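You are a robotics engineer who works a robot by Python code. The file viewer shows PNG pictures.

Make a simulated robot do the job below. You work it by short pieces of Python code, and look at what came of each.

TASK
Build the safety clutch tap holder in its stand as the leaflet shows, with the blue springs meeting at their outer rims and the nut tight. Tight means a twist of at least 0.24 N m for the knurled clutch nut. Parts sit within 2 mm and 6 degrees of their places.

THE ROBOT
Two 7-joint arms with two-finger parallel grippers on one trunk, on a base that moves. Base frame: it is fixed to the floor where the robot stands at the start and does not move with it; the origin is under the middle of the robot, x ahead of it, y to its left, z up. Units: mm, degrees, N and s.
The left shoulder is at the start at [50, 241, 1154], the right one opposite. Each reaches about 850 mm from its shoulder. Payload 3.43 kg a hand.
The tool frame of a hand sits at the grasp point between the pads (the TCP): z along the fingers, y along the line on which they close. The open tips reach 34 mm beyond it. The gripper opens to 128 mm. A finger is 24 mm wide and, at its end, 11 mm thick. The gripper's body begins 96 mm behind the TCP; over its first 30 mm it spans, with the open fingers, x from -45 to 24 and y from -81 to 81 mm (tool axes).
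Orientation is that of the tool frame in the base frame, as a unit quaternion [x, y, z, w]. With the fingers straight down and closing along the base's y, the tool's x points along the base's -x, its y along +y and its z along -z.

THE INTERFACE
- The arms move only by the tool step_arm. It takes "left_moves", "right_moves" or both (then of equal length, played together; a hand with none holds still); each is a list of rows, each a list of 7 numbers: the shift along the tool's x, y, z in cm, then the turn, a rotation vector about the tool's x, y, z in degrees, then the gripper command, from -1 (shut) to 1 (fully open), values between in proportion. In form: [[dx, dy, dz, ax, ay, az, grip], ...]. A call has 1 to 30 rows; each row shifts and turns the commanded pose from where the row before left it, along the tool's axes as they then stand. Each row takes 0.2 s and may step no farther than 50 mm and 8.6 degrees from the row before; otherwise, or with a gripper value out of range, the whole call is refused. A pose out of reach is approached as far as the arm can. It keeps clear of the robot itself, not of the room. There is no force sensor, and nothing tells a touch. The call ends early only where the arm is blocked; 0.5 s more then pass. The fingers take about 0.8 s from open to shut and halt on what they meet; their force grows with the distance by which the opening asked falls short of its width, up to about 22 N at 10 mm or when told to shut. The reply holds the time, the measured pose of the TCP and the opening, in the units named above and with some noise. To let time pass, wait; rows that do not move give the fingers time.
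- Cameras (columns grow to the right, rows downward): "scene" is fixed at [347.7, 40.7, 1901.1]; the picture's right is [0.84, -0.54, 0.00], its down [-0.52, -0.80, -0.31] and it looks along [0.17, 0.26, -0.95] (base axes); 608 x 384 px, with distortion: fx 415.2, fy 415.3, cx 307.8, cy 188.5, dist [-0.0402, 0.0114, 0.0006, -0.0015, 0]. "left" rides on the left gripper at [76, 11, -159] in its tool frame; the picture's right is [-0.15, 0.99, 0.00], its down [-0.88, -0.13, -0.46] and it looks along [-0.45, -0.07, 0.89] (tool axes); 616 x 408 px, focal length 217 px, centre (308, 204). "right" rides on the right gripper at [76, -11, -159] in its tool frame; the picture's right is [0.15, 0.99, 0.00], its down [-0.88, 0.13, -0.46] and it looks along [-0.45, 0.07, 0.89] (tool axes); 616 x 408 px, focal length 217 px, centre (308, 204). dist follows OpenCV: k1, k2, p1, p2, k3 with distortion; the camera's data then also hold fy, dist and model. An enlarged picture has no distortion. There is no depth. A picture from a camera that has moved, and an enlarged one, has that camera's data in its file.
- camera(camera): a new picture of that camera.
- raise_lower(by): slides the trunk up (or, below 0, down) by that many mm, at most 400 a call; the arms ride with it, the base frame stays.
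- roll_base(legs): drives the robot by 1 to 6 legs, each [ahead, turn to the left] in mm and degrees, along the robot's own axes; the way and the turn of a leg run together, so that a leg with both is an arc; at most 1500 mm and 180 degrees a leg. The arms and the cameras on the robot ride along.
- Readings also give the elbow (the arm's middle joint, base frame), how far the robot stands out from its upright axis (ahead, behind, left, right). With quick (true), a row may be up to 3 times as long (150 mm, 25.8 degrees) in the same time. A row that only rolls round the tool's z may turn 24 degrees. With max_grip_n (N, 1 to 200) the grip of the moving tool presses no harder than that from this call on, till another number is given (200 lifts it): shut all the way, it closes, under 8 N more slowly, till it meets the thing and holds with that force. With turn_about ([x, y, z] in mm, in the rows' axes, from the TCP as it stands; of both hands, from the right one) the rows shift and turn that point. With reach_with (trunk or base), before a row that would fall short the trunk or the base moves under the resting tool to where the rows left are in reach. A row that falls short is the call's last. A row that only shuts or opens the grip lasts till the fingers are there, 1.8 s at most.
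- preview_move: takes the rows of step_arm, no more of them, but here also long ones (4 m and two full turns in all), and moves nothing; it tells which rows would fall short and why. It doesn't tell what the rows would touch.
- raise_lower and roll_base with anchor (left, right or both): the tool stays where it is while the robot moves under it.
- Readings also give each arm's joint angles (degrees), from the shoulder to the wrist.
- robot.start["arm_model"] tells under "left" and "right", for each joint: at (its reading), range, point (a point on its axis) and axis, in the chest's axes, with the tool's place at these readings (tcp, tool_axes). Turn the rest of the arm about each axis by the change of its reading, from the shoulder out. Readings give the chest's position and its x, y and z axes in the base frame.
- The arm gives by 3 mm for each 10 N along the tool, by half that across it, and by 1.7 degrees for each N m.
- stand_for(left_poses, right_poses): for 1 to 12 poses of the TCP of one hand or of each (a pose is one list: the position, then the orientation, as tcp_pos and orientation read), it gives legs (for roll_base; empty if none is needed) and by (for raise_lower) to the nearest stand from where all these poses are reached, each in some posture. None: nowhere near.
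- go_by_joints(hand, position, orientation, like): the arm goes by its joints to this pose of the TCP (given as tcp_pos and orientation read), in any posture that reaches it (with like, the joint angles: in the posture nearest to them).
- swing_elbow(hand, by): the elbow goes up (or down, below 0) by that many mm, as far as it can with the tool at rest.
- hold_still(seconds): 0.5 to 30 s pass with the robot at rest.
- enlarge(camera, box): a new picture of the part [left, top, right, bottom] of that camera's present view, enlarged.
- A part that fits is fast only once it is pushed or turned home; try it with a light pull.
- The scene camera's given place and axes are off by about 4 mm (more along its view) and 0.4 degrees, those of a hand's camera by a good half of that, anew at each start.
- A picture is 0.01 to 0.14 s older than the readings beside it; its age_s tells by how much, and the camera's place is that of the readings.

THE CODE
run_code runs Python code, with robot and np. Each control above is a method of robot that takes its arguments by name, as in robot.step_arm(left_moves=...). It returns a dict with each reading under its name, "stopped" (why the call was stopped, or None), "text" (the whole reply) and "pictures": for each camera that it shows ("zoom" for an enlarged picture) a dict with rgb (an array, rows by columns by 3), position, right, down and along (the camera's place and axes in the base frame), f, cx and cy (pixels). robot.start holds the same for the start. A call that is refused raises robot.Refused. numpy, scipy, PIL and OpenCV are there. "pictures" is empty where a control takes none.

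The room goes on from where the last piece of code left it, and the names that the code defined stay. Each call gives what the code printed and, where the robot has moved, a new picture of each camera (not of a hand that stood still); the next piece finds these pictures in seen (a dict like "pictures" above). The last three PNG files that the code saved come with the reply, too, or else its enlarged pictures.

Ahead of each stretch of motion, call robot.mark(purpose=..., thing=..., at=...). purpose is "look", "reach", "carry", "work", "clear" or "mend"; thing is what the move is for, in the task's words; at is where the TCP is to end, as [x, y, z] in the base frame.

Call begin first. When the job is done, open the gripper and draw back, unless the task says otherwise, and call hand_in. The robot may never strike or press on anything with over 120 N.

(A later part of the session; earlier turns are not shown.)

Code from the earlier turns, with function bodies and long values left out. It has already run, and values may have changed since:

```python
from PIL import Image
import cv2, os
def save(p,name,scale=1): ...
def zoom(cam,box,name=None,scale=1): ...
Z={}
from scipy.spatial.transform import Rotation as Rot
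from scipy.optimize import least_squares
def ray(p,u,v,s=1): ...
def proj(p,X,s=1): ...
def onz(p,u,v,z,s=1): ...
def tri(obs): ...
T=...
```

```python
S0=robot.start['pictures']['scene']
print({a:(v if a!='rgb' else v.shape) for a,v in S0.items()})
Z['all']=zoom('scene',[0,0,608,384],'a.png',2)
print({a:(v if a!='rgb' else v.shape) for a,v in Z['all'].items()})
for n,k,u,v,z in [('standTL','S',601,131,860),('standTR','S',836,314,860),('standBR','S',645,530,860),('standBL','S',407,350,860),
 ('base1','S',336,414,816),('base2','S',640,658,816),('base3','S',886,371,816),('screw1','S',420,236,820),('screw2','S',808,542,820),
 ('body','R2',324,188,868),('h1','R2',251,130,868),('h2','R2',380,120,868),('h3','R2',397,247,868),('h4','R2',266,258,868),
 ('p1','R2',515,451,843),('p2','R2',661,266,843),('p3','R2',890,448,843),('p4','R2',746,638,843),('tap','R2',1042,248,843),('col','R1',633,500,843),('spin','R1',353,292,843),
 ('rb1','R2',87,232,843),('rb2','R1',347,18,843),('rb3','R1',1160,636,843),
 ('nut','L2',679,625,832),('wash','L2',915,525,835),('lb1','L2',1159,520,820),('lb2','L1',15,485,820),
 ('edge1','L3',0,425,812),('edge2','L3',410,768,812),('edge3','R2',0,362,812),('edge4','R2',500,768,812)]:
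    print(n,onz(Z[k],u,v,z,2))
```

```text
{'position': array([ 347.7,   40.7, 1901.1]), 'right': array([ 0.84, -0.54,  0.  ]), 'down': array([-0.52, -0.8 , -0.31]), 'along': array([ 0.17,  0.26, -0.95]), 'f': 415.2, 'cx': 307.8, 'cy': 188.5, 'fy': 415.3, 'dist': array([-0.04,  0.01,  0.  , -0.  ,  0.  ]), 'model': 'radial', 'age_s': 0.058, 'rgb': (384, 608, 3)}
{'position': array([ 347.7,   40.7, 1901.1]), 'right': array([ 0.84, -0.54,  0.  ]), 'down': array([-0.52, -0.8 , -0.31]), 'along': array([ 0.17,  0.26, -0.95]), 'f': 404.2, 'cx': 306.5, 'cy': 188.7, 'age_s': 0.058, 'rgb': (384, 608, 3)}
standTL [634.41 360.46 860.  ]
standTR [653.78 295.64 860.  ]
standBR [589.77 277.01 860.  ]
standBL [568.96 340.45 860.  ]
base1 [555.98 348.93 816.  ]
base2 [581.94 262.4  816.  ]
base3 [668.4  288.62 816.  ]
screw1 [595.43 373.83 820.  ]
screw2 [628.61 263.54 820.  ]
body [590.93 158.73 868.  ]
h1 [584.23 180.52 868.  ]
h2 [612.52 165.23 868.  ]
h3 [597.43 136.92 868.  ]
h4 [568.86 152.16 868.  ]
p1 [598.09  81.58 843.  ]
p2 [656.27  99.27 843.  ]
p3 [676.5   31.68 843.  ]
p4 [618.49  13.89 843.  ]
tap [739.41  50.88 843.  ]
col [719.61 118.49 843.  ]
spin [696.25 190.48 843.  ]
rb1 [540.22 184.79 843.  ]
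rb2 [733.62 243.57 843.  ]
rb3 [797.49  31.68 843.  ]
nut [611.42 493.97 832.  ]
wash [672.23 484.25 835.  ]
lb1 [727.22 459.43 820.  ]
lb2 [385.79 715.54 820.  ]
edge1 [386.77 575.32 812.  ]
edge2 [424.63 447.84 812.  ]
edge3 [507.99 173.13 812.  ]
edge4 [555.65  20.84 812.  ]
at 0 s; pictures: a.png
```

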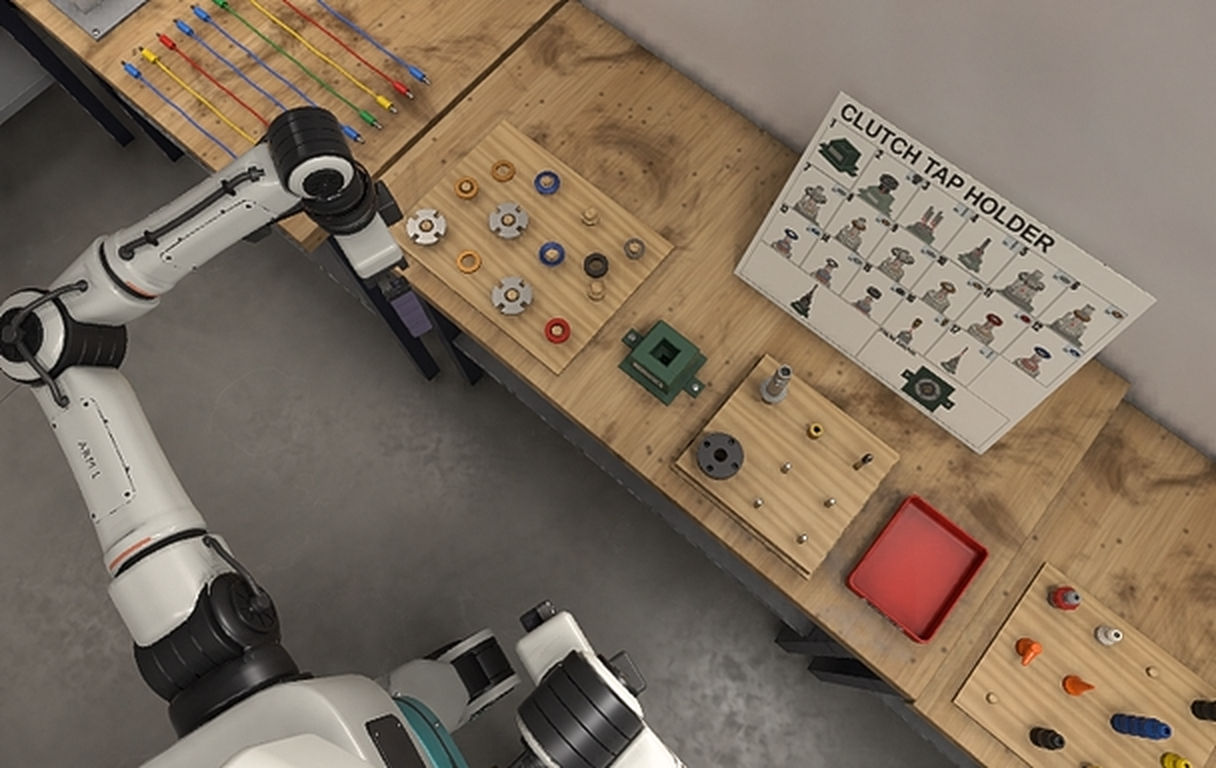

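```python
np.set_printoptions(precision=4,suppress=True,linewidth=160)
for c in ['left','right']:
    print({a:(v if a!='rgb' else v.shape) for a,v in robot.start['pictures'][c].items()})
for i in range(4):
    r=robot.camera(camera='left'); p=r['pictures']['left']
    print(list(r.keys()), p['position'],p['along'], r.get('left_tcp_pos'))
print(r['text'])
R0=robot.start['pictures']['right']
for u,v in [(268,68),(345,82),(330,20),(235,5),(420,3)]:
    print([onz(R0,u,v,z).round(0) for z in (0,60,120,250)])
r=robot.preview_move(left_moves=[[0,0,0,0,0,0,1]]); print(r)
```

```text
{'position': array([ 266.8,  536.9, 1213.1]), 'right': array([0.1458, 0.9893, 0.0009]), 'down': array([ 0.8803, -0.1302,  0.4561]), 'along': array([ 0.4514, -0.0657, -0.89  ]), 'f': 217.0, 'cx': 308.0, 'cy': 204.0, 'age_s': 0.028, 'rgb': (408, 616, 3)}
{'position': array([ 228.4,    8.3, 1280.8]), 'right': array([-0.1461,  0.9893,  0.0004]), 'down': array([0.8802, 0.1298, 0.4565]), 'along': array([ 0.4516,  0.0671, -0.8897]), 'f': 217.0, 'cx': 308.0, 'cy': 204.0, 'age_s': 0.036, 'rgb': (408, 616, 3)}
['stopped', 'text', 'taken', 'pictures'] [ 266.8  536.9 1213.1] [ 0.4514 -0.0657 -0.89  ] None
['stopped', 'text', 'taken', 'pictures'] [ 266.8  536.9 1213.1] [ 0.4514 -0.0657 -0.89  ] None
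['stopped', 'text', 'taken', 'pictures'] [ 266.8  536.9 1213.1] [ 0.4514 -0.0657 -0.89  ] None
['stopped', 'text', 'taken', 'pictures'] [ 266.8  536.9 1213.1] [ 0.4514 -0.0657 -0.89  ] None
taken
[array([ 149., -206.,    0.]), array([ 152., -196.,   60.]), array([ 156., -186.,  120.]), array([ 164., -164.,  250.])]
[array([152., 190.,   0.]), array([156., 182.,  60.]), array([159., 173., 120.]), array([167., 155., 250.])]
[array([-82.,  66.,   0.]), array([-68.,  63.,  60.]), array([-53.,  60., 120.]), array([-22.,  55., 250.])]
[array([ -72., -368.,    0.]), array([ -58., -351.,   60.]), array([ -43., -333.,  120.]), array([ -13., -295.,  250.])]
[array([-200.,  455.,    0.]), array([-180.,  434.,   60.]), array([-160.,  413.,  120.]), array([-117.,  368.,  250.])]
{'stopped': None, 'text': 'every row is in reach', 'every row is in reach': '', 'pictures': {}}
at 0 s; pictures: scene
```

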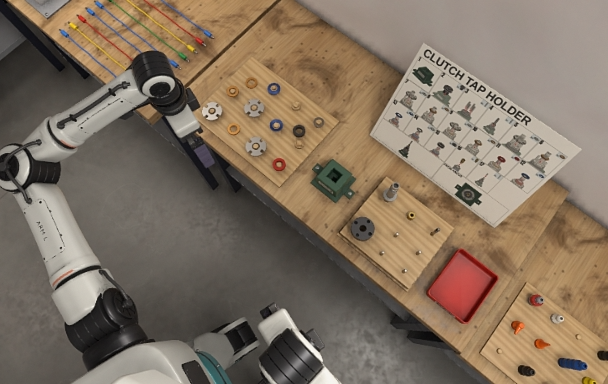

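```python
import pickle
PICS=[]   # (tag, camera, picture)
def keep(tag,cam,p):
    p=dict(p); p['cam']=cam; p['tag']=tag; PICS.append(p); return p
for k in ['L1','L2','L3','S','R1','R2']: Z[k]=keep('s0','scene',Z[k])
Z['l1']=keep('l0','left',Z['l1']); Z['r1']=keep('r0','right',Z['r1']); Z['r2']=keep('r0','right',Z['r2'])
for b in ([260,185,362,253],[320,175,422,243]): keep('l0','left',zoom('left',b))
for b in ([440,215,542,283],[490,210,592,278]): keep('r0','right',zoom('right',b))
TH=np.radians(16.8); U=np.array([np.cos(TH),np.sin(TH),0]); V=np.array([-np.sin(TH),np.cos(TH),0]); EZ=np.array([0,0,1.])
def Rdown(yaw):  # fingers down; yaw 0: tool x = -x, tool y = +y
    return Rot.from_euler('z',yaw,degrees=True)*Rot.from_quat([0,1,0,0])
def P7(p,yaw): return [float(a) for a in list(p)+list(Rdown(yaw).as_quat())]
L=[P7(p,17) for p in [(432,681,860),(622,650,860),(672,484,860),(506,435,860),(612,318,900),(612,318,1030)]]
Rr=[P7(p,17) for p in [(591,159,880),(618,14,890),(739,51,900),(696,190,950),(612,318,900),(612,318,1090)]]
print(robot.stand_for(left_poses=L,right_poses=Rr))
```

```text
{'stopped': None, 'text': 'legs: [[0.0, 45.0], [318.2, 0.0], [0.0, -45.0]]\nby: 0.0', 'legs': [[0.0, 45.0], [318.2, 0.0], [0.0, -45.0]], 'by': 0.0, 'pictures': {}}
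at 0 s; pictures: scene, 028_zoom.png, 029_zoom.png, 030_zoom.png
```

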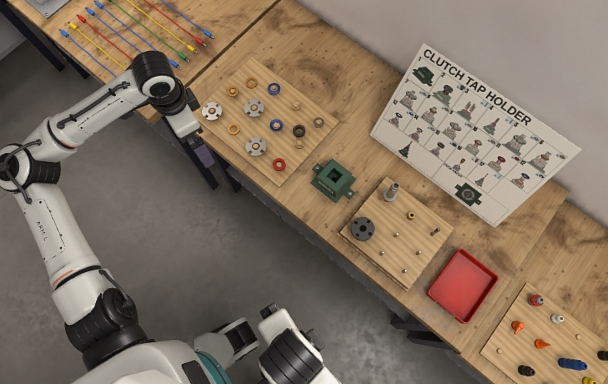

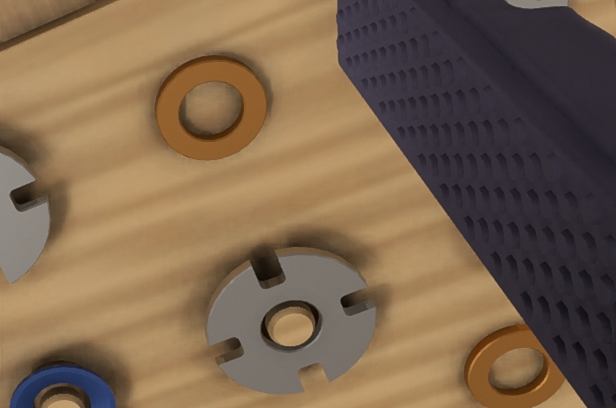

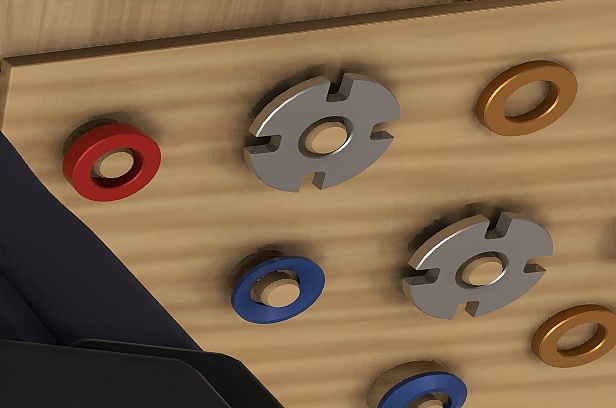

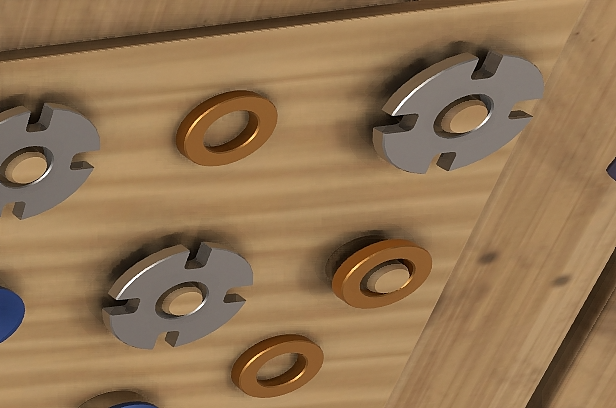

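```python
robot.mark(purpose='reach',thing='the bench with the stand and the parts',at=[510,262,1122])
r=robot.roll_base(legs=[[50,49],[225,-30]])
print(r['text'])
LAST=r
for c in ['left','right']:
    if c in r['pictures']: print({a:(v if a!='rgb' else v.shape) for a,v in r['pictures'][c].items()})
```

```text
time: 4.4
left_tcp_pos: [397.7, 750.2, 1056.0]
left_orientation: [-0.156, 0.988, 0.0, 0.0]
left_opening: 127.9
left_joint angles: [12.8, 97.1, 5.9, 97.4, 99.8, -107.6, 8.5]
left_elbow: [122.2, 683.5, 1197.6]
right_tcp_pos: [514.4, 256.9, 1122.0]
right_orientation: [-0.157, 0.988, 0.0, 0.0]
right_opening: 128.1
right_joint angles: [106.7, 6.2, -67.2, 101.1, -67.7, 109.7, -77.8]
right_elbow: [638.0, 4.8, 1250.4]
trunk travel left (down, up): [-325.0, 76.0]
robot x, y, heading: [232.5, 142.1, 17.9]
stands out: [408.0, 280.0, 607.0, 316.0]
chest position: [231.5, 143.3, 1153.6]
chest axes: [[0.9508, 0.3098, -0.0002], [-0.3098, 0.9508, 0.0002], [0.0003, -0.0001, 1.0]]
at 4 s; pictures: scene, right, left
```

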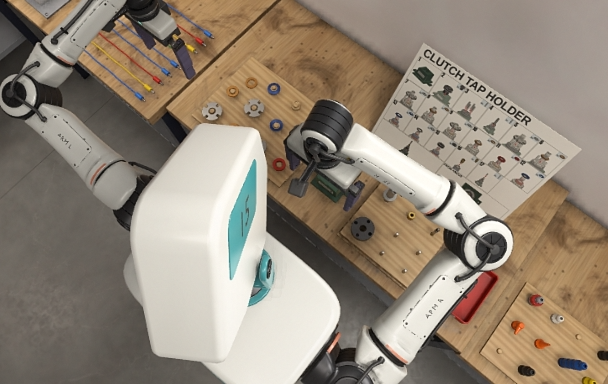

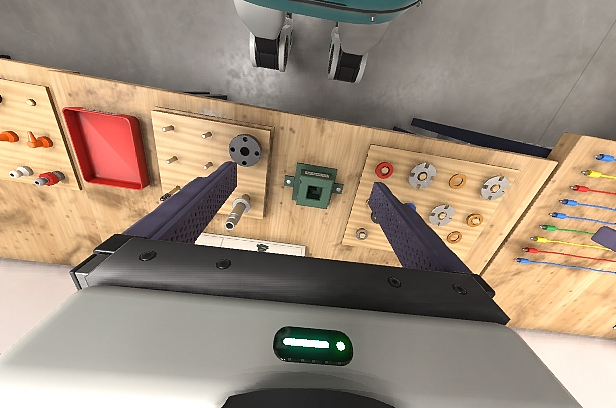

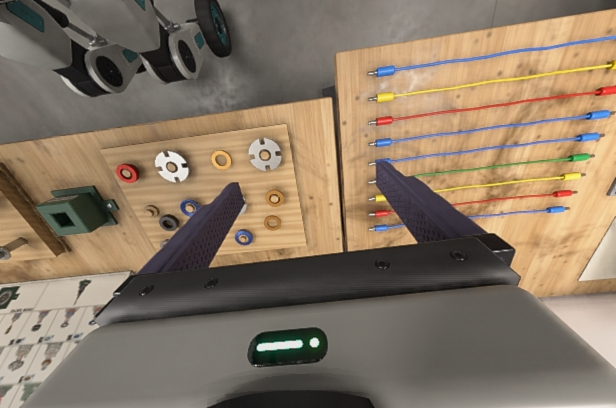

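```python
for c in ['left','right']: print({a:(v if a!='rgb' else v.shape) for a,v in seen[c].items()})
def zc(cam,u,v,w=102):
    h=w*408/616 if cam!='scene' else w*384/608
    W,H=(616,408) if cam!='scene' else (608,384)
    l=int(round(min(max(u-w/2,0),W-w))); t=int(round(min(max(v-h/2,0),H-h)))
    return zoom(cam,[l,t,l+int(w),t+int(h)])
for nm,(u,v) in dict(rb=(235,150),rs=(315,185),rp=(185,150),rl1=(410,175),rl2=(465,205),rsp=(225,205)).items(): Z[nm]=keep('r1','right',zc('right',u,v))
for nm,(u,v) in dict(ls=(75,210),la=(155,175),lb=(240,165),lc=(240,215),ld=(170,210)).items(): Z[nm]=keep('l1','left',zc('left',u,v))
save(Z['rb'],'a.png',2); save(Z['rs'],'b.png',2); save(Z['rsp'],'c.png',2)
print(Z['rb']['position'],Z['ls']['position'])
```

```text
{'position': array([ 319.5,  736.7, 1214.6]), 'right': array([-0.1673,  0.9859, -0.0007]), 'down': array([0.8777, 0.1493, 0.4555]), 'along': array([ 0.4492,  0.0756, -0.8902]), 'f': 217.0, 'cx': 308.0, 'cy': 204.0, 'age_s': 0.045, 'rgb': (408, 616, 3)}
{'position': array([ 445.6,  222. , 1281.3]), 'right': array([-0.4455,  0.8953,  0.0003]), 'down': array([0.7972, 0.3966, 0.4551]), 'along': array([ 0.4073,  0.203 , -0.8905]), 'f': 217.0, 'cx': 308.0, 'cy': 204.0, 'age_s': 0.019, 'rgb': (408, 616, 3)}
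[ 445.6  222.  1281.3] [ 319.5  736.7 1214.6]
at 4 s; pictures: a.png, b.png, c.png
```

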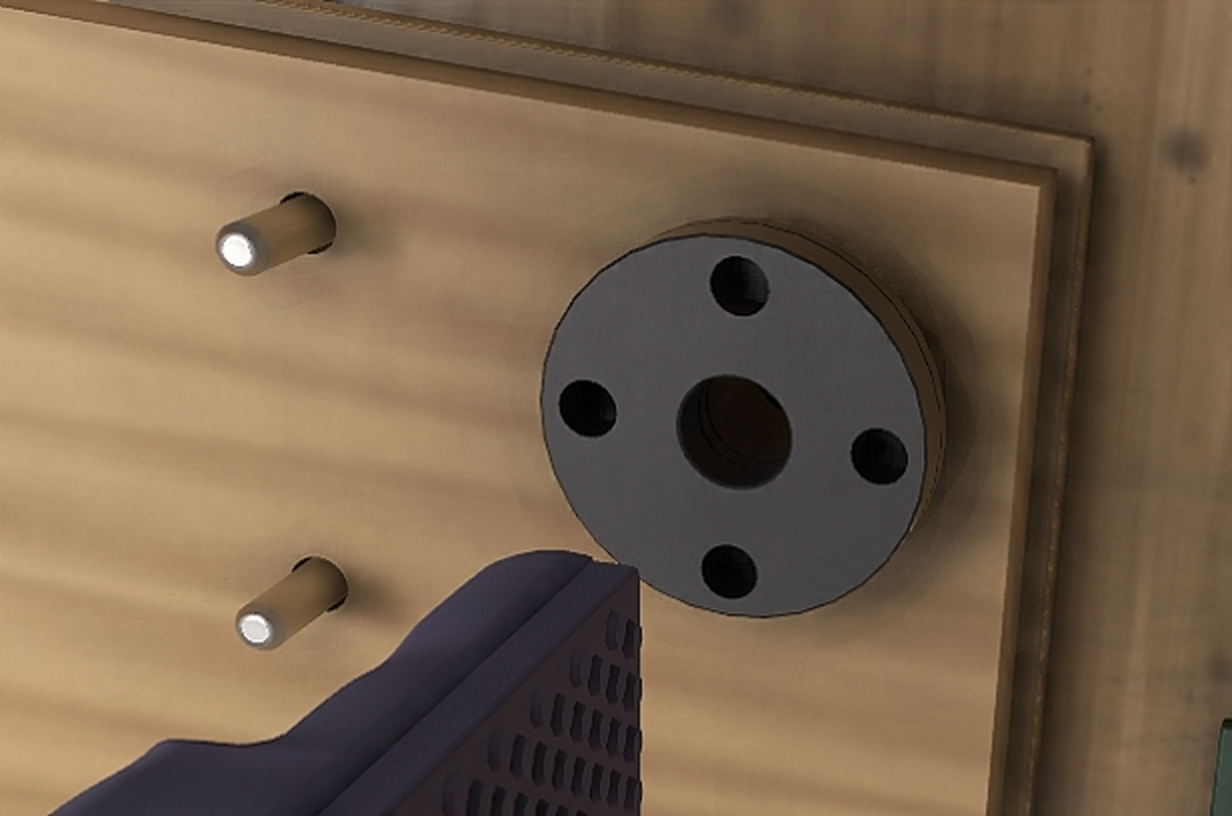

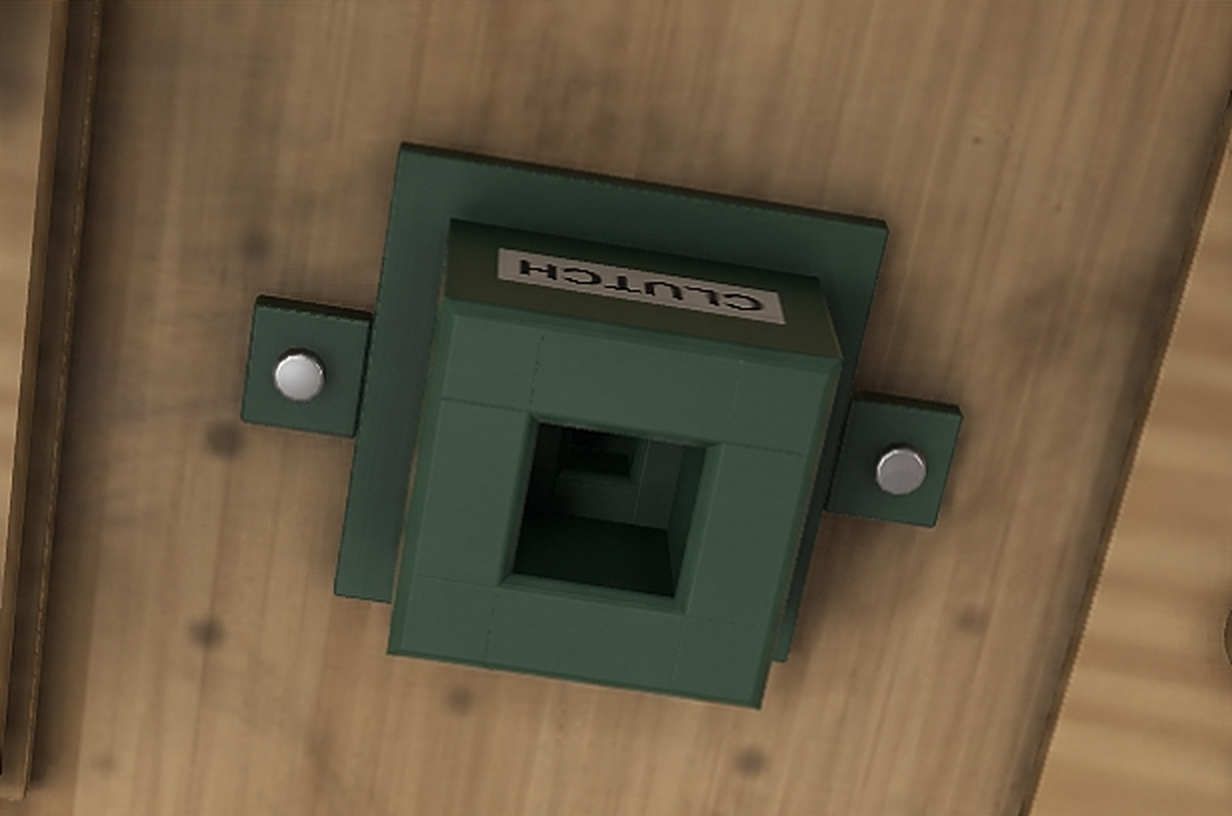

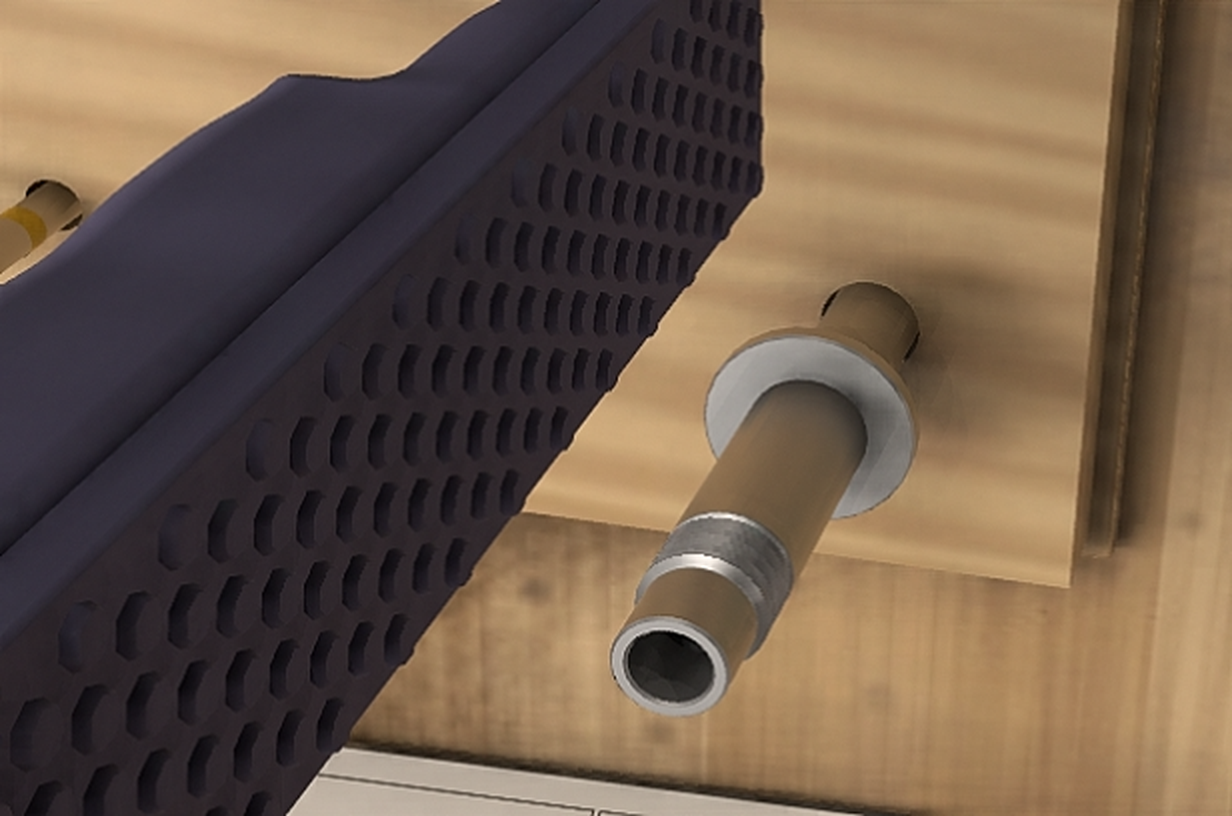

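```python
def mosaic(ps,name,cols=2):
    ims=[p['rgb'] if isinstance(p,dict) else p for p in ps]
    h=max(i.shape[0] for i in ims); w=max(i.shape[1] for i in ims)
    rows=(len(ims)+cols-1)//cols
    M=np.zeros((rows*h,cols*w,3),np.uint8)
    for k,i in enumerate(ims): M[(k//cols)*h:(k//cols)*h+i.shape[0],(k%cols)*w:(k%cols)*w+i.shape[1]]=i
    Image.fromarray(M).save(name)
mosaic([Z['rl1'],Z['rl2'],Z['rp'],Z['ls']],'a.png')
mosaic([Z['la'],Z['lb'],Z['lc'],Z['ld']],'b.png')
```

```text
at 4 s; pictures: a.png, b.png
```

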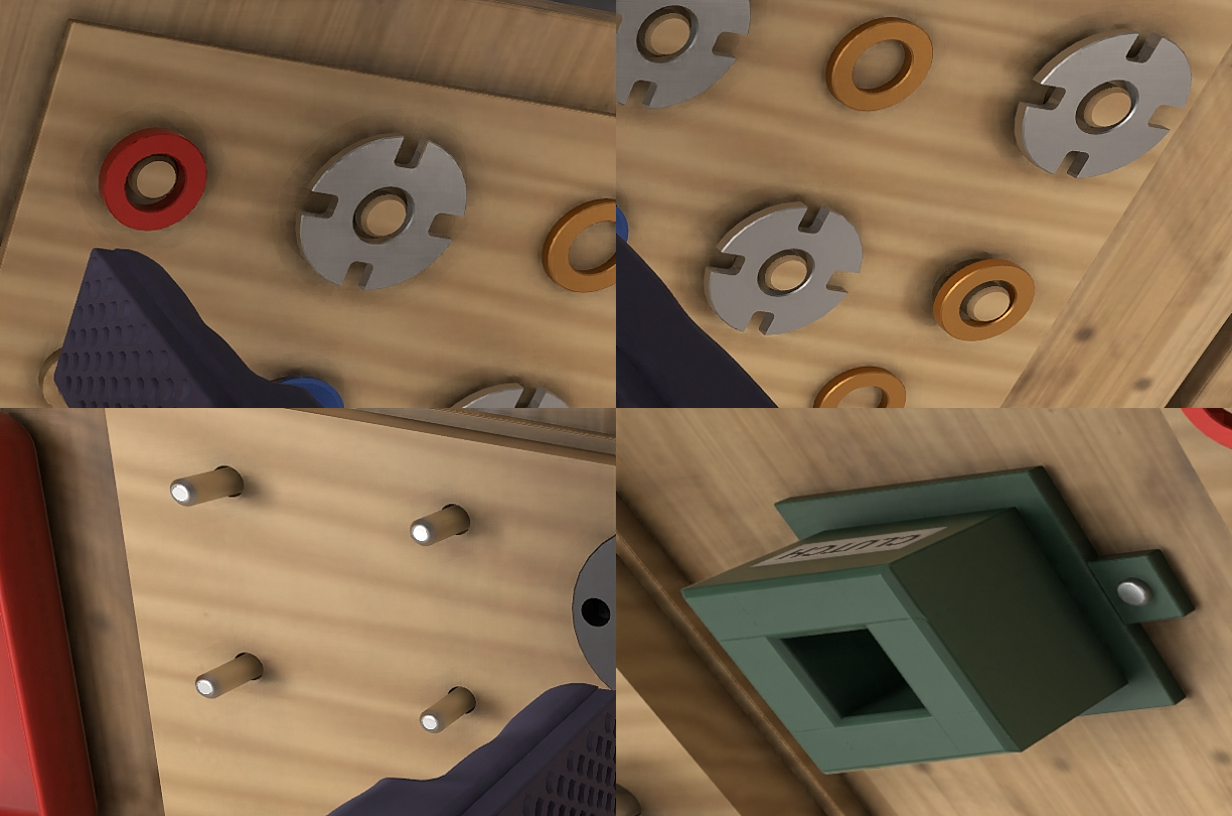

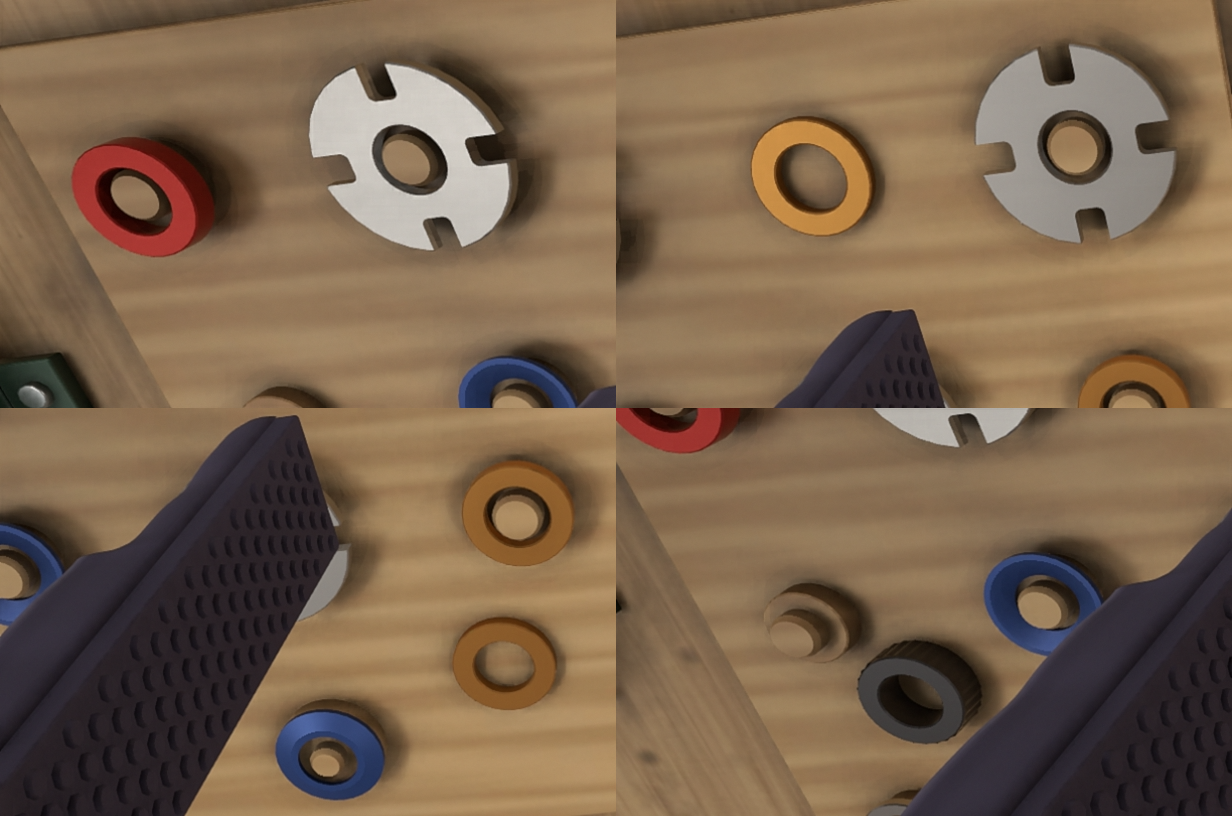

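```python
OBS={}
def ob(n,*l): OBS.setdefault(n,[]).extend([(Z[k] if isinstance(k,str) else k,u/s,v/s) for k,u,v,s in l])
ob('plateA',('L3',462,374,2),('l1',453,462,2),('r1',419,278,2),('rl1',383,215,1),('rl2',52,35,1),('la',407,160,1))
ob('plateB',('L1',739,428,2),('l1',861,590,2),('r1',620,448,2),('rl2',172,273,1))
ob('plateC',('L1',238,466,2),('r1',982,212,2),('rl2',492,106,1),('lb',457,149,1))
ob('red',('L3',736,593,2),('l1',175,579,2),('r1',146,312,2),('rl1',155,179,1),('la',135,196,1))
ob('sprA',('L3',706,117,2),('l1',579,694,2),('r1',356,476,2),('ld',425,199,1))
ob('sprB',('L1',976,190,2),('r1',547,626,2),('lc',325,355,1))
ob('orP',('L1',482,227,2),('r1',883,421,2),('rl2',376,304,1),('lc',517,110,1))
ob('p1',('R2',532,435,2),('rb',236,250,2),('rp',420,125,1))
ob('p2',('R2',680,246,2),('rb',256,629,2),('rp',430,314,1))
ob('p3',('R2',916,432,2),('rp',204,279,1)); ob('p4',('R2',769,625,2),('rp',180,84,1))
ob('h1',('R2',251,130,2),('rb',879,456,2)); ob('h2',('R2',380,120,2),('rb',729,571,2)); ob('h3',('R2',397,247,2),('rb',588,408,2)); ob('h4',('R2',266,258,2),('rb',739,286,2),('r2',669,466,2))
ob('spin',('R1',459,126,2),('rsp',668,667,2))
ob('screw1',('S',420,236,2),('rs',901,471,2),('ls',516,185,1)); ob('screw2',('S',808,542,2),('rs',299,377,2))
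ob('base1',('S',336,414,2),('rs',888,228,2),('ls',414,61,1)); ob('base2',('S',640,658,2),('rs',401,150,2),('ls',160,94,1))
ob('in1',('S',532,336,2),('rs',706,447,2),('ls',251,221,1)); ob('in2',('S',633,415,2),('rs',540,423,2),('ls',163,234,1)); ob('in3',('S',713,322,2),('rs',513,572,2),('ls',226,309,1)); ob('in4',('S',614,244,2),('rs',674,597,2),('ls',308,301,1))
CAL={c:np.zeros(6) for c in ['left','right','scene']}; PE={}
def camRT(p,cal=None,pe=None):
    cal=CAL[p['cam']] if cal is None else cal
    R=np.stack([p['right'],p['down'],p['along']],1).astype(float)
    u,_,vt=np.linalg.svd(R); R=u@vt
    t=np.array(p['position'],float)+R@cal[3:]
    R=R@Rot.from_rotvec(np.radians(cal[:3])).as_matrix()
    pe=PE.get(p.get('tag')) if pe is None else pe
    if pe is not None and p['cam']!='scene':
        R=Rot.from_rotvec(np.radians(pe[:3])).as_matrix()@R; t=t+pe[3:]
    return R,t
def fix(p):
    R,t=camRT(p); q=dict(p); q.update(position=t,right=R[:,0],down=R[:,1],along=R[:,2]); return q
def BA(verbose=True,sp=0.4,sr=0.04):
    names=list(OBS); tags=sorted({p['tag'] for n in names for p,_,_ in OBS[n] if p['cam']!='scene'}); cams=['left','right','scene']
    X0=[tri([(fix(p),u,v) for p,u,v in OBS[n]])[0] for n in names]
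    x0=np.concatenate([CAL[c] for c in cams]+[PE.get(t,np.zeros(6)) for t in tags]+X0)
    n0=18+6*len(tags)
    def res(x):
        cache={}; out=[]
        for i,n in enumerate(names):
            X=x[n0+3*i:n0+3*i+3]
            for p,u,v in OBS[n]:
                k=(p['cam'],p['tag'])
                if k not in cache:
                    j=cams.index(p['cam']); pe=x[18+6*tags.index(p['tag']):][:6] if p['cam']!='scene' else None
                    cache[k]=camRT(p,x[6*j:6*j+6],pe)
                R,t=cache[k]; q=R.T@(X-t)
                out+= [(p['cx']+p['f']*q[0]/q[2]-u)/0.6,(p['cy']+p['f']*q[1]/q[2]-v)/0.6]
        pri=[x[0:3]/0.2,x[3:6]/2,x[6:9]/0.2,x[9:12]/2,x[12:15]/0.4,x[15:18]/5]
        for j in range(len(tags)): pri+=[x[18+6*j:21+6*j]/sr,x[21+6*j:24+6*j]/sp]
        return np.concatenate([out]+pri)
    s=least_squares(res,x0,loss='soft_l1',f_scale=2)
    x=s.x; C=np.linalg.inv(s.jac.T@s.jac); sd=np.sqrt(np.diag(C))
    for j,c in enumerate(cams): CAL[c]=x[6*j:6*j+6].copy()
    for j,t in enumerate(tags): PE[t]=x[18+6*j:24+6*j].copy()
    W={n:x[n0+3*i:n0+3*i+3].copy() for i,n in enumerate(names)}
    if verbose:
        for j,c in enumerate(cams): print(c,CAL[c],sd[6*j:6*j+6])
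        for t in tags: print(t,PE[t])
        k=0
        for i,n in enumerate(names):
            m=2*len(OBS[n]); print(n,W[n],'uv',np.array([W[n]@U,W[n]@V]),sd[n0+3*i:n0+3*i+3],'res',np.abs(s.fun[k:k+m]).max().round(1)); k+=m
    return W
np.set_printoptions(precision=2,suppress=True,linewidth=160)
W=BA()
```

```text
left [-0.19  0.04  0.09 -1.44  0.24  0.65] [0.16 0.13 0.1  1.46 1.49 1.55]
right [ 0.12  0.09  0.06  0.29  0.77 -0.43] [0.14 0.13 0.11 1.63 1.52 1.49]
scene [-0.27 -0.13  0.   -1.45 -3.91  2.97] [0.15 0.18 0.12 3.16 2.87 2.53]
l0 [-0.01 -0.01 -0.01  0.19 -0.11  0.06]
l1 [ 0.01  0.01  0.01 -0.19 -0.   -0.08]
r0 [-0.01  0.01  0.03 -0.23 -0.04 -0.19]
r1 [ 0.01  0.   -0.03  0.22  0.13  0.22]
plateA [478.19 514.99 839.48] uv [606.63 354.8 ] [1.79 1.45 1.92] res 1.8
plateB [534.65 621.21 840.24] uv [691.38 440.17] [1.91 1.55 2.07] res 0.7
plateC [428.67 677.67 840.24] uv [606.24 524.84] [1.72 1.44 2.07] res 2.0
red [503.09 433.79 839.94] uv [607.   269.86] [1.85 1.5  1.9 ] res 1.5
sprA [559.75 539.83 839.11] uv [691.89 355.  ] [1.95 1.54 1.97] res 2.2
sprB [616.76 645.68 839.64] uv [777.06 439.86] [2.1  1.62 2.07] res 1.0
orP [509.92 702.82 840.41] uv [691.29 525.44] [1.88 1.53 2.1 ] res 1.7
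p1 [593.28  83.22 871.57] uv [592.01 -91.81] [2.17 1.98 2.12] res 0.2
p2 [650.71 100.93 871.62] uv [652.11 -91.45] [2.28 2.01 2.15] res 0.4
p3 [671.01  33.57 871.99] uv [ 652.07 -161.81] [2.38 2.15 2.2 ] res 0.1
p4 [613.54  16.   871.41] uv [ 591.98 -162.02] [2.27 2.13 2.16] res 0.8
h1 [579.36 181.47 872.24] uv [607.08   6.27] [2.1  1.81 2.35] res 0.0
h2 [607.58 166.36 871.79] uv [629.73 -16.35] [2.17 1.86 2.27] res 0.1
h3 [592.61 138.22 871.64] uv [607.27 -38.96] [2.14 1.89 2.21] res 0.1
h4 [564.33 153.29 872.  ] uv [584.55 -16.36] [2.04 1.82 1.88] res 0.5
spin [691.44 191.78 961.42] uv [717.36 -16.26] [2.21 1.86 1.9 ] res 0.3
screw1 [589.91 373.18 825.08] uv [672.59 186.75] [2.06 1.64 2.01] res 0.7
screw2 [622.49 263.27 826.93] uv [672.01  72.11] [2.28 1.81 2.99] res 0.2
base1 [550.43 348.25 821.19] uv [627.59 174.29] [2.   1.62 2.01] res 1.1
base2 [576.77 262.5  820.67] uv [628.03  84.59] [2.1  1.73 2.09] res 0.5
in1 [588.53 327.77 865.17] uv [658.15 143.67] [2.02 1.65 1.95] res 0.8
in2 [597.16 300.27 865.61] uv [658.47 114.86] [2.06 1.68 1.97] res 2.0
in3 [624.42 308.71 864.82] uv [686.99 115.06] [2.11 1.7  1.99] res 1.0
in4 [616.13 336.07 865.49] uv [686.97 143.65] [2.08 1.67 1.96] res 1.7
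at 4 s; pictures: none, as the robot has not moved
```

```python
Z['rf1']=keep('r1','right',zc('right',228,178)); Z['rf2']=keep('r1','right',zc('right',385,197))
Z['lf1']=keep('l1','left',zc('left',232,197)); Z['lf2']=keep('l1','left',zc('left',388,178))
def big(p,s=2): return cv2.resize(p['rgb'],None,fx=s,fy=s,interpolation=cv2.INTER_CUBIC)
def gam(im,g=0.6): return (255*(im/255.)**g).astype(np.uint8)
mosaic([gam(Z[k]['rgb']) for k in ['rf1','rf2','lf1','lf2']],'a.png')
```

```text
at 4 s; pictures: a.png
```

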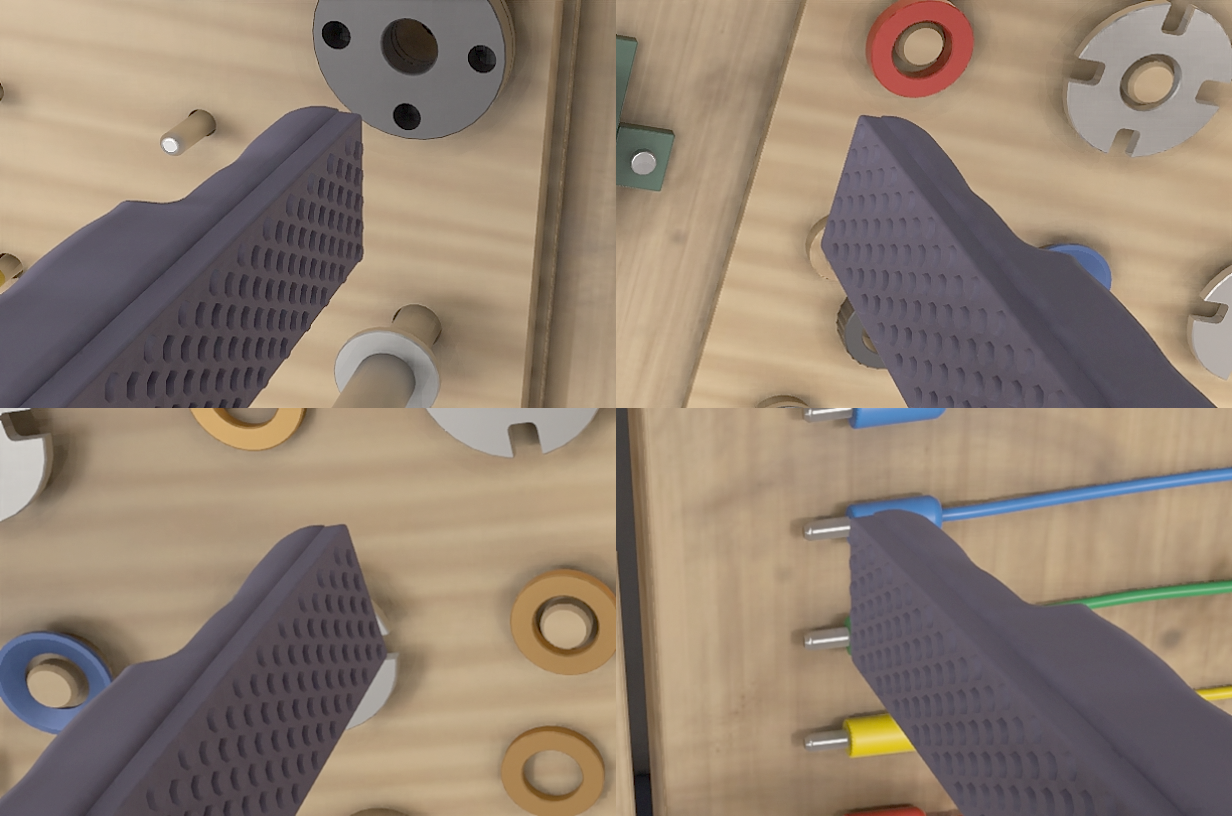

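```python
PAIRS={'left':[],'right':[]}
def addpair(h,r,p):
    Rt=Rot.from_quat(r[h+'_orientation']); t=np.array(r[h+'_tcp_pos'])
    Rc=Rot.from_matrix(np.stack([p['right'],p['down'],p['along']],1))
    PAIRS[h].append((Rt.inv()*Rc,Rt.inv().apply(np.array(p['position'])-t)))
def mount(h): return Rot.concatenate([a for a,b in PAIRS[h]]).mean(),np.mean([b for a,b in PAIRS[h]],0)
for h in PAIRS:
    addpair(h,robot.start,robot.start['pictures'][h])
addpair('left',LAST,Z['ls']); addpair('right',LAST,Z['rs'])
for h in PAIRS:
    for a,b in PAIRS[h]: print(h,a.as_rotvec(degrees=True),b)
def toolcam(p,usecal=True):
    Rm,tm=mount(p['cam']); R=Rm.as_matrix(); t=tm.copy()
    if usecal:
        c=CAL[p['cam']]; t=t+R@c[3:]; R=R@Rot.from_rotvec(np.radians(c[:3])).as_matrix()
    q=dict(p); q.update(position=t,right=R[:,0],down=R[:,1],along=R[:,2]); return q
FC={'right':[('rf1',361,115),('rf1',362,259),('rf2',861-616,116),('rf2',822-616,244)],'left':[('lf1',345,525-408),('lf1',386,654-408),('lf2',849-616,517-408),('lf2',852-616,658-408)]}
for h in FC:
    for uc in (False,True):
        P=np.array([onz(toolcam(Z[k],uc),u,v,34) for k,u,v in FC[h]]); print(h,uc,P[:,:2].ravel(),'mean',P.mean(0))
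```

```text
left [-20.12 -23.21  96.35] [  78.3   11.2 -157.8]
left [-20.02 -23.23  96.27] [  78.56   11.25 -158.6 ]
right [-22.38 -19.32  80.07] [  75.22  -11.85 -158.2 ]
right [-22.31 -19.24  79.97] [  76.23  -11.85 -159.3 ]
right False [ 10.36 -67.64 -13.27 -67.55  10.5   61.6  -12.28  61.62] mean [-1.17 -2.99 34.  ]
right True [ 10.22 -67.16 -13.45 -67.06  10.25  62.49 -12.59  62.49] mean [-1.4  -2.31 34.  ]
left False [ 13.68 -65.07  -9.25 -64.98  14.63  63.68  -8.39  64.04] mean [ 2.67 -0.58 34.  ]
left True [ 12.89 -66.36 -10.04 -66.33  13.66  62.21  -9.37  62.57] mean [ 1.79 -1.98 34.  ]
at 4 s; pictures: none, as the robot has not moved
```

```python
FSIGN=[(1,-1),(-1,-1),(1,1),(-1,1)]
def BA(verbose=True,sp=0.4,sr=0.05,show=None):
    global FAB
    names=[n for n in OBS if len({(p['tag']) for p,_,_ in OBS[n]})>1]; tags=sorted({p['tag'] for n in names for p,_,_ in OBS[n] if p['cam']!='scene'}); cams=['left','right','scene']
    X0=[tri([(fix(p),u,v) for p,u,v in OBS[n]])[0] for n in names]
    x0=np.concatenate([CAL[c] for c in cams]+[PE.get(t,np.zeros(6)) for t in tags]+X0+[[11.6,64.5,34]])
    n0=18+6*len(tags); MT={h:(mount(h)[0].as_matrix(),mount(h)[1]) for h in FC}
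    def res(x):
        cache={}; out=[]
        for i,n in enumerate(names):
            X=x[n0+3*i:n0+3*i+3]
            for p,u,v in OBS[n]:
                k=(p['cam'],p['tag'])
                if k not in cache:
                    j=cams.index(p['cam']); pe=x[18+6*tags.index(p['tag']):][:6] if p['cam']!='scene' else None
                    cache[k]=camRT(p,x[6*j:6*j+6],pe)
                R,t=cache[k]; q=R.T@(X-t)
                out+= [(p['cx']+p['f']*q[0]/q[2]-u)/0.6,(p['cy']+p['f']*q[1]/q[2]-v)/0.6]
        a,b,zt=x[-3:]
        for j,h in enumerate(['left','right']):
            R,t=MT[h]; c=x[6*j:6*j+6]; t=t+R@c[3:]; R=R@Rot.from_rotvec(np.radians(c[:3])).as_matrix()
            for (k,u,v),(sx,sy) in zip(FC[h],FSIGN):
                p=Z[k]; q=R.T@(np.array([sx*a,sy*b,zt])-t)
                out+= [(p['cx']+p['f']*q[0]/q[2]-u)/1.5,(p['cy']+p['f']*q[1]/q[2]-v)/1.5]
        pri=[x[0:3]/0.2,x[3:6]/2,x[6:9]/0.2,x[9:12]/2,x[12:15]/0.4,x[15:18]/5,[(a-11.8)/0.5,(b-64.2)/0.4,(zt-34)/0.4]]
        for j in range(len(tags)): pri+=[x[18+6*j:21+6*j]/sr,x[21+6*j:24+6*j]/sp]
        return np.concatenate([out]+pri)
    s=least_squares(res,x0,loss='soft_l1',f_scale=2)
    x=s.x; C=np.linalg.inv(s.jac.T@s.jac); sd=np.sqrt(np.diag(C)); FAB=x[-3:]
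    for j,c in enumerate(cams): CAL[c]=x[6*j:6*j+6].copy()
    for j,t in enumerate(tags): PE[t]=x[18+6*j:24+6*j].copy()
    W={n:x[n0+3*i:n0+3*i+3].copy() for i,n in enumerate(names)}
    if verbose:
        for j,c in enumerate(cams): print(c,CAL[c],sd[6*j:6*j+6])
        for t in tags: print(t,PE[t])
        print('finger',FAB)
        k=0
        for i,n in enumerate(names):
            m=2*len(OBS[n])
            if show is None or n in show: print(n,W[n],'uv',np.array([W[n]@U,W[n]@V]),sd[n0+3*i:n0+3*i+3],'res',np.abs(s.fun[k:k+m]).max().round(1))
            k+=m
    return W
W=BA()
from scipy.ndimage import map_coordinates, gaussian_filter
def edges(p,c,r,w=1.0,n=72,ang=None,pol=0,fixed=False):
    """edge points near a horizontal circle; searches +-w mm along the radius; returns radial offsets"""
    q=p if fixed else fix(p); im=gaussian_filter(p['rgb'].astype(float),(0.7,0.7,0))
    A=np.radians(np.linspace(0,360,n,endpoint=False) if ang is None else np.asarray(ang,float)); s=np.linspace(-w,w,41); out=[]
    for a in A:
        d=np.array([np.cos(a),np.sin(a),0]); P=np.asarray(c)+np.outer(r+s,d); uv=proj(q,P)-0.5
        if uv.min()<1 or uv[:,0].max()>im.shape[1]-2 or uv[:,1].max()>im.shape[0]-2: continue
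        val=np.stack([map_coordinates(im[...,k],[uv[:,1],uv[:,0]],order=3,prefilter=False) for k in range(3)],1)
        g=np.gradient(val,axis=0); m=np.linalg.norm(g,axis=1) if pol==0 else pol*g.sum(1)
        i=int(np.argmax(m))
        if i==0 or i==len(s)-1: continue
        dd=m[i-1]-2*m[i]+m[i+1]; o=0.5*(m[i-1]-m[i+1])/dd if dd<0 else 0
        out.append(np.r_[np.asarray(c)+d*(r+s[i]+o*(s[1]-s[0])),m[i]])
    return np.array(out)
def cfit(p,c,r,w=1.2,it=3,ang=None,pol=0,fixr=False,fixed=False):
    c=np.array(c,float)
    for k in range(it):
        E=edges(p,c,r,w if k==0 else min(w,0.7),ang=ang,pol=pol,fixed=fixed)
        if len(E)<8: return c,r,9,0
        r0=r
        f=lambda x: np.hypot(E[:,0]-x[0],E[:,1]-x[1])-(r0 if fixr else x[2])
        s=least_squares(f,[c[0],c[1],r],loss='soft_l1',f_scale=0.15); s=least_squares(f,s.x,loss='cauchy',f_scale=0.08)
        c[:2]=s.x[:2]; r=r0 if fixr else s.x[2]
    e=np.abs(s.fun); return c,round(float(r),2),round(float(np.median(e)),3),int((e<0.2).sum())
hc=np.mean([W[k] for k in ['h1','h2','h3','h4']],0)
for k in ['rb','R2']:
    print(k,'flange',cfit(Z[k],hc,30)); print(' bore',cfit(Z[k],hc,9))
    for h in ['h1','h2','h3','h4']: print(' ',h,cfit(Z[k],W[h],4.5))
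print('spindle top',cfit(Z['rsp'],W['spin'],7.8),cfit(Z['rsp'],W['spin'],5.8))
```

```text
left [-0.01  0.01  0.29  0.74  2.26  1.01] [0.14 0.11 0.07 0.47 0.56 1.02]
right [ 0.08  0.07  0.22  2.73 -0.35  0.15] [0.12 0.1  0.07 0.43 0.5  1.01]
scene [-0.21 -0.14  0.19 -2.9  -3.84  4.67] [0.14 0.17 0.08 3.   2.54 1.79]
l0 [-0.    0.03 -0.01 -0.21 -0.03 -0.13]
l1 [-0.   -0.01  0.01 -0.05 -0.12  0.02]
r0 [-0.    0.02  0.05 -0.28  0.07 -0.25]
r1 [ 0.01 -0.03 -0.06  0.66  0.04  0.41]
finger [11.54 64.46 33.97]
plateA [478.11 516.92 839.48] uv [607.11 356.67] [0.73 0.5  1.29] res 1.6
plateB [534.81 622.81 840.45] uv [692.   441.65] [0.84 0.68 1.53] res 1.0
plateC [429.13 679.79 840.2 ] uv [607.29 526.74] [0.76 0.5  1.49] res 2.1
red [502.73 435.69 839.89] uv [607.2  271.79] [0.75 0.52 1.3 ] res 1.5
sprA [559.69 541.57 839.01] uv [692.33 356.69] [0.82 0.55 1.38] res 2.2
sprB [616.94 647.29 839.55] uv [777.7  441.35] [0.95 0.6  1.51] res 0.9
orP [510.41 704.72 840.41] uv [692.31 527.12] [0.84 0.56 1.54] res 1.7
p1 [591.71  85.17 871.09] uv [591.07 -89.49] [0.94 0.72 1.59] res 0.1
p2 [649.12 102.69 871.23] uv [651.1  -89.31] [1.03 0.72 1.64] res 0.4
p3 [669.17  35.35 871.57] uv [ 650.82 -159.57] [1.08 0.85 1.66] res 0.1
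p4 [611.72  17.97 870.9 ] uv [ 590.81 -159.61] [1.   0.85 1.62] res 0.9
h1 [578.13 183.36 871.79] uv [606.45   8.44] [0.94 0.58 1.94] res 0.1
h2 [606.27 168.17 871.38] uv [629.   -14.24] [0.98 0.62 1.83] res 0.1
h3 [591.22 140.12 871.19] uv [606.49 -36.75] [0.94 0.64 1.74] res 0.1
h4 [562.98 155.26 871.76] uv [583.83 -14.09] [0.85 0.56 1.37] res 0.4
spin [690.17 193.19 960.89] uv [716.55 -14.54] [0.98 0.57 1.42] res 0.2
screw1 [589.26 374.93 824.89] uv [672.47 188.62] [0.87 0.57 1.47] res 0.7
screw2 [621.41 264.98 826.89] uv [671.47  74.06] [1.17 0.68 2.64] res 0.3
base1 [549.71 350.11 821.1 ] uv [627.45 176.28] [0.84 0.56 1.45] res 1.4
base2 [575.74 264.37 820.52] uv [627.58  86.68] [0.92 0.58 1.6 ] res 0.7
in1 [587.78 329.51 864.94] uv [657.93 145.56] [0.83 0.54 1.43] res 0.8
in2 [596.3  302.02 865.35] uv [658.15 116.78] [0.86 0.54 1.48] res 2.3
in3 [623.59 310.38 864.5 ] uv [686.68 116.89] [0.89 0.56 1.5 ] res 1.0
in4 [615.4  337.75 865.2 ] uv [686.75 145.47] [0.86 0.56 1.45] res 1.8
rb flange (array([584.93, 161.7 , 871.53]), 29.68, 0.105, 57)
 bore (array([584.76, 161.82, 871.53]), 8.92, 0.023, 72)
  h1 (array([578.2 , 183.47, 871.79]), 4.42, 0.017, 72)
  h2 (array([606.43, 168.29, 871.38]), 4.41, 0.016, 72)
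  h3 (array([591.34, 140.14, 871.19]), 4.42, 0.018, 72)
  h4 (array([563.04, 155.39, 871.76]), 4.43, 0.021, 72)
R2 flange (array([584.93, 161.5 , 871.53]), 29.63, 0.079, 55)
 bore (array([584.65, 161.58, 871.53]), 8.84, 0.041, 72)
  h1 (array([578.06, 183.2 , 871.79]), 4.38, 0.014, 72)
  h2 (array([606.23, 168.12, 871.38]), 4.41, 0.021, 72)
  h3 (array([591.13, 140.07, 871.19]), 4.4, 0.022, 72)
  h4 (array([562.95, 155.15, 871.76]), 4.41, 0.018, 72)
spindle top (array([689.21, 192.83, 960.89]), 7.08, 0.176, 35) (array([690.43, 193.38, 960.89]), 6.53, 0.03, 56)
at 4 s; pictures: none, as the robot has not moved
```

```python
def overlay(p,circs=(),pts=(),s=2,g=0.7,fixed=False,lines=()):
    q=p if fixed else fix(p); im=np.ascontiguousarray(gam(big(p,s),g)); cols=[(255,0,0),(0,255,0),(0,200,255),(255,255,0),(255,0,255)]
    for k,(c,r) in enumerate(circs):
        for a in np.linspace(0,2*np.pi,int(max(24,r*4)),endpoint=False):
            u,v=proj(q,np.asarray(c)+r*np.array([np.cos(a),np.sin(a),0]),s)
            if abs(u)<5000 and abs(v)<5000: cv2.circle(im,(int(u),int(v)),1,cols[k%5],-1)
    for k,X in enumerate(pts):
        u,v=proj(q,X,s); cv2.drawMarker(im,(int(u),int(v)),cols[k%5],cv2.MARKER_CROSS,12,1)
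    for k,(A,B) in enumerate(lines):
        a=proj(q,A,s); b=proj(q,B,s); cv2.line(im,tuple(int(x) for x in a),tuple(int(x) for x in b),cols[k%5],1,cv2.LINE_AA)
    return im
def put(im,name): Image.fromarray(im).save(name)
BODY=np.array([584.72,161.75,871.5])
print(tri([(fix(Z['rb']),307,222,2),(fix(Z['R2']),515,451,2)]),tri([(fix(Z['rb']),1040,186,2),(fix(Z['R2']),87,232,2),(fix(Z['r2']),786,348,2)]))
put(overlay(Z['r2'],[(BODY-EZ*d,30) for d in (0,10,14,18)],s=4)[600:1100,1000:1700],'a.png')
put(overlay(Z['rb'],[(BODY-EZ*d,30) for d in (0,10,14,18)],s=4)[350:1300,1000:2000],'b.png')
Z['lb2']=keep('l1','left',zc('left',20,245)); put(gam(big(Z['lb2'])),'c.png')
```

```text
(array([592.07,  85.23, 844.3 ]), [0.11, 0.11]) (array([534.52, 188.52, 846.09]), [0.33, 0.69, 0.37])
at 4 s; pictures: a.png, b.png, c.png
```

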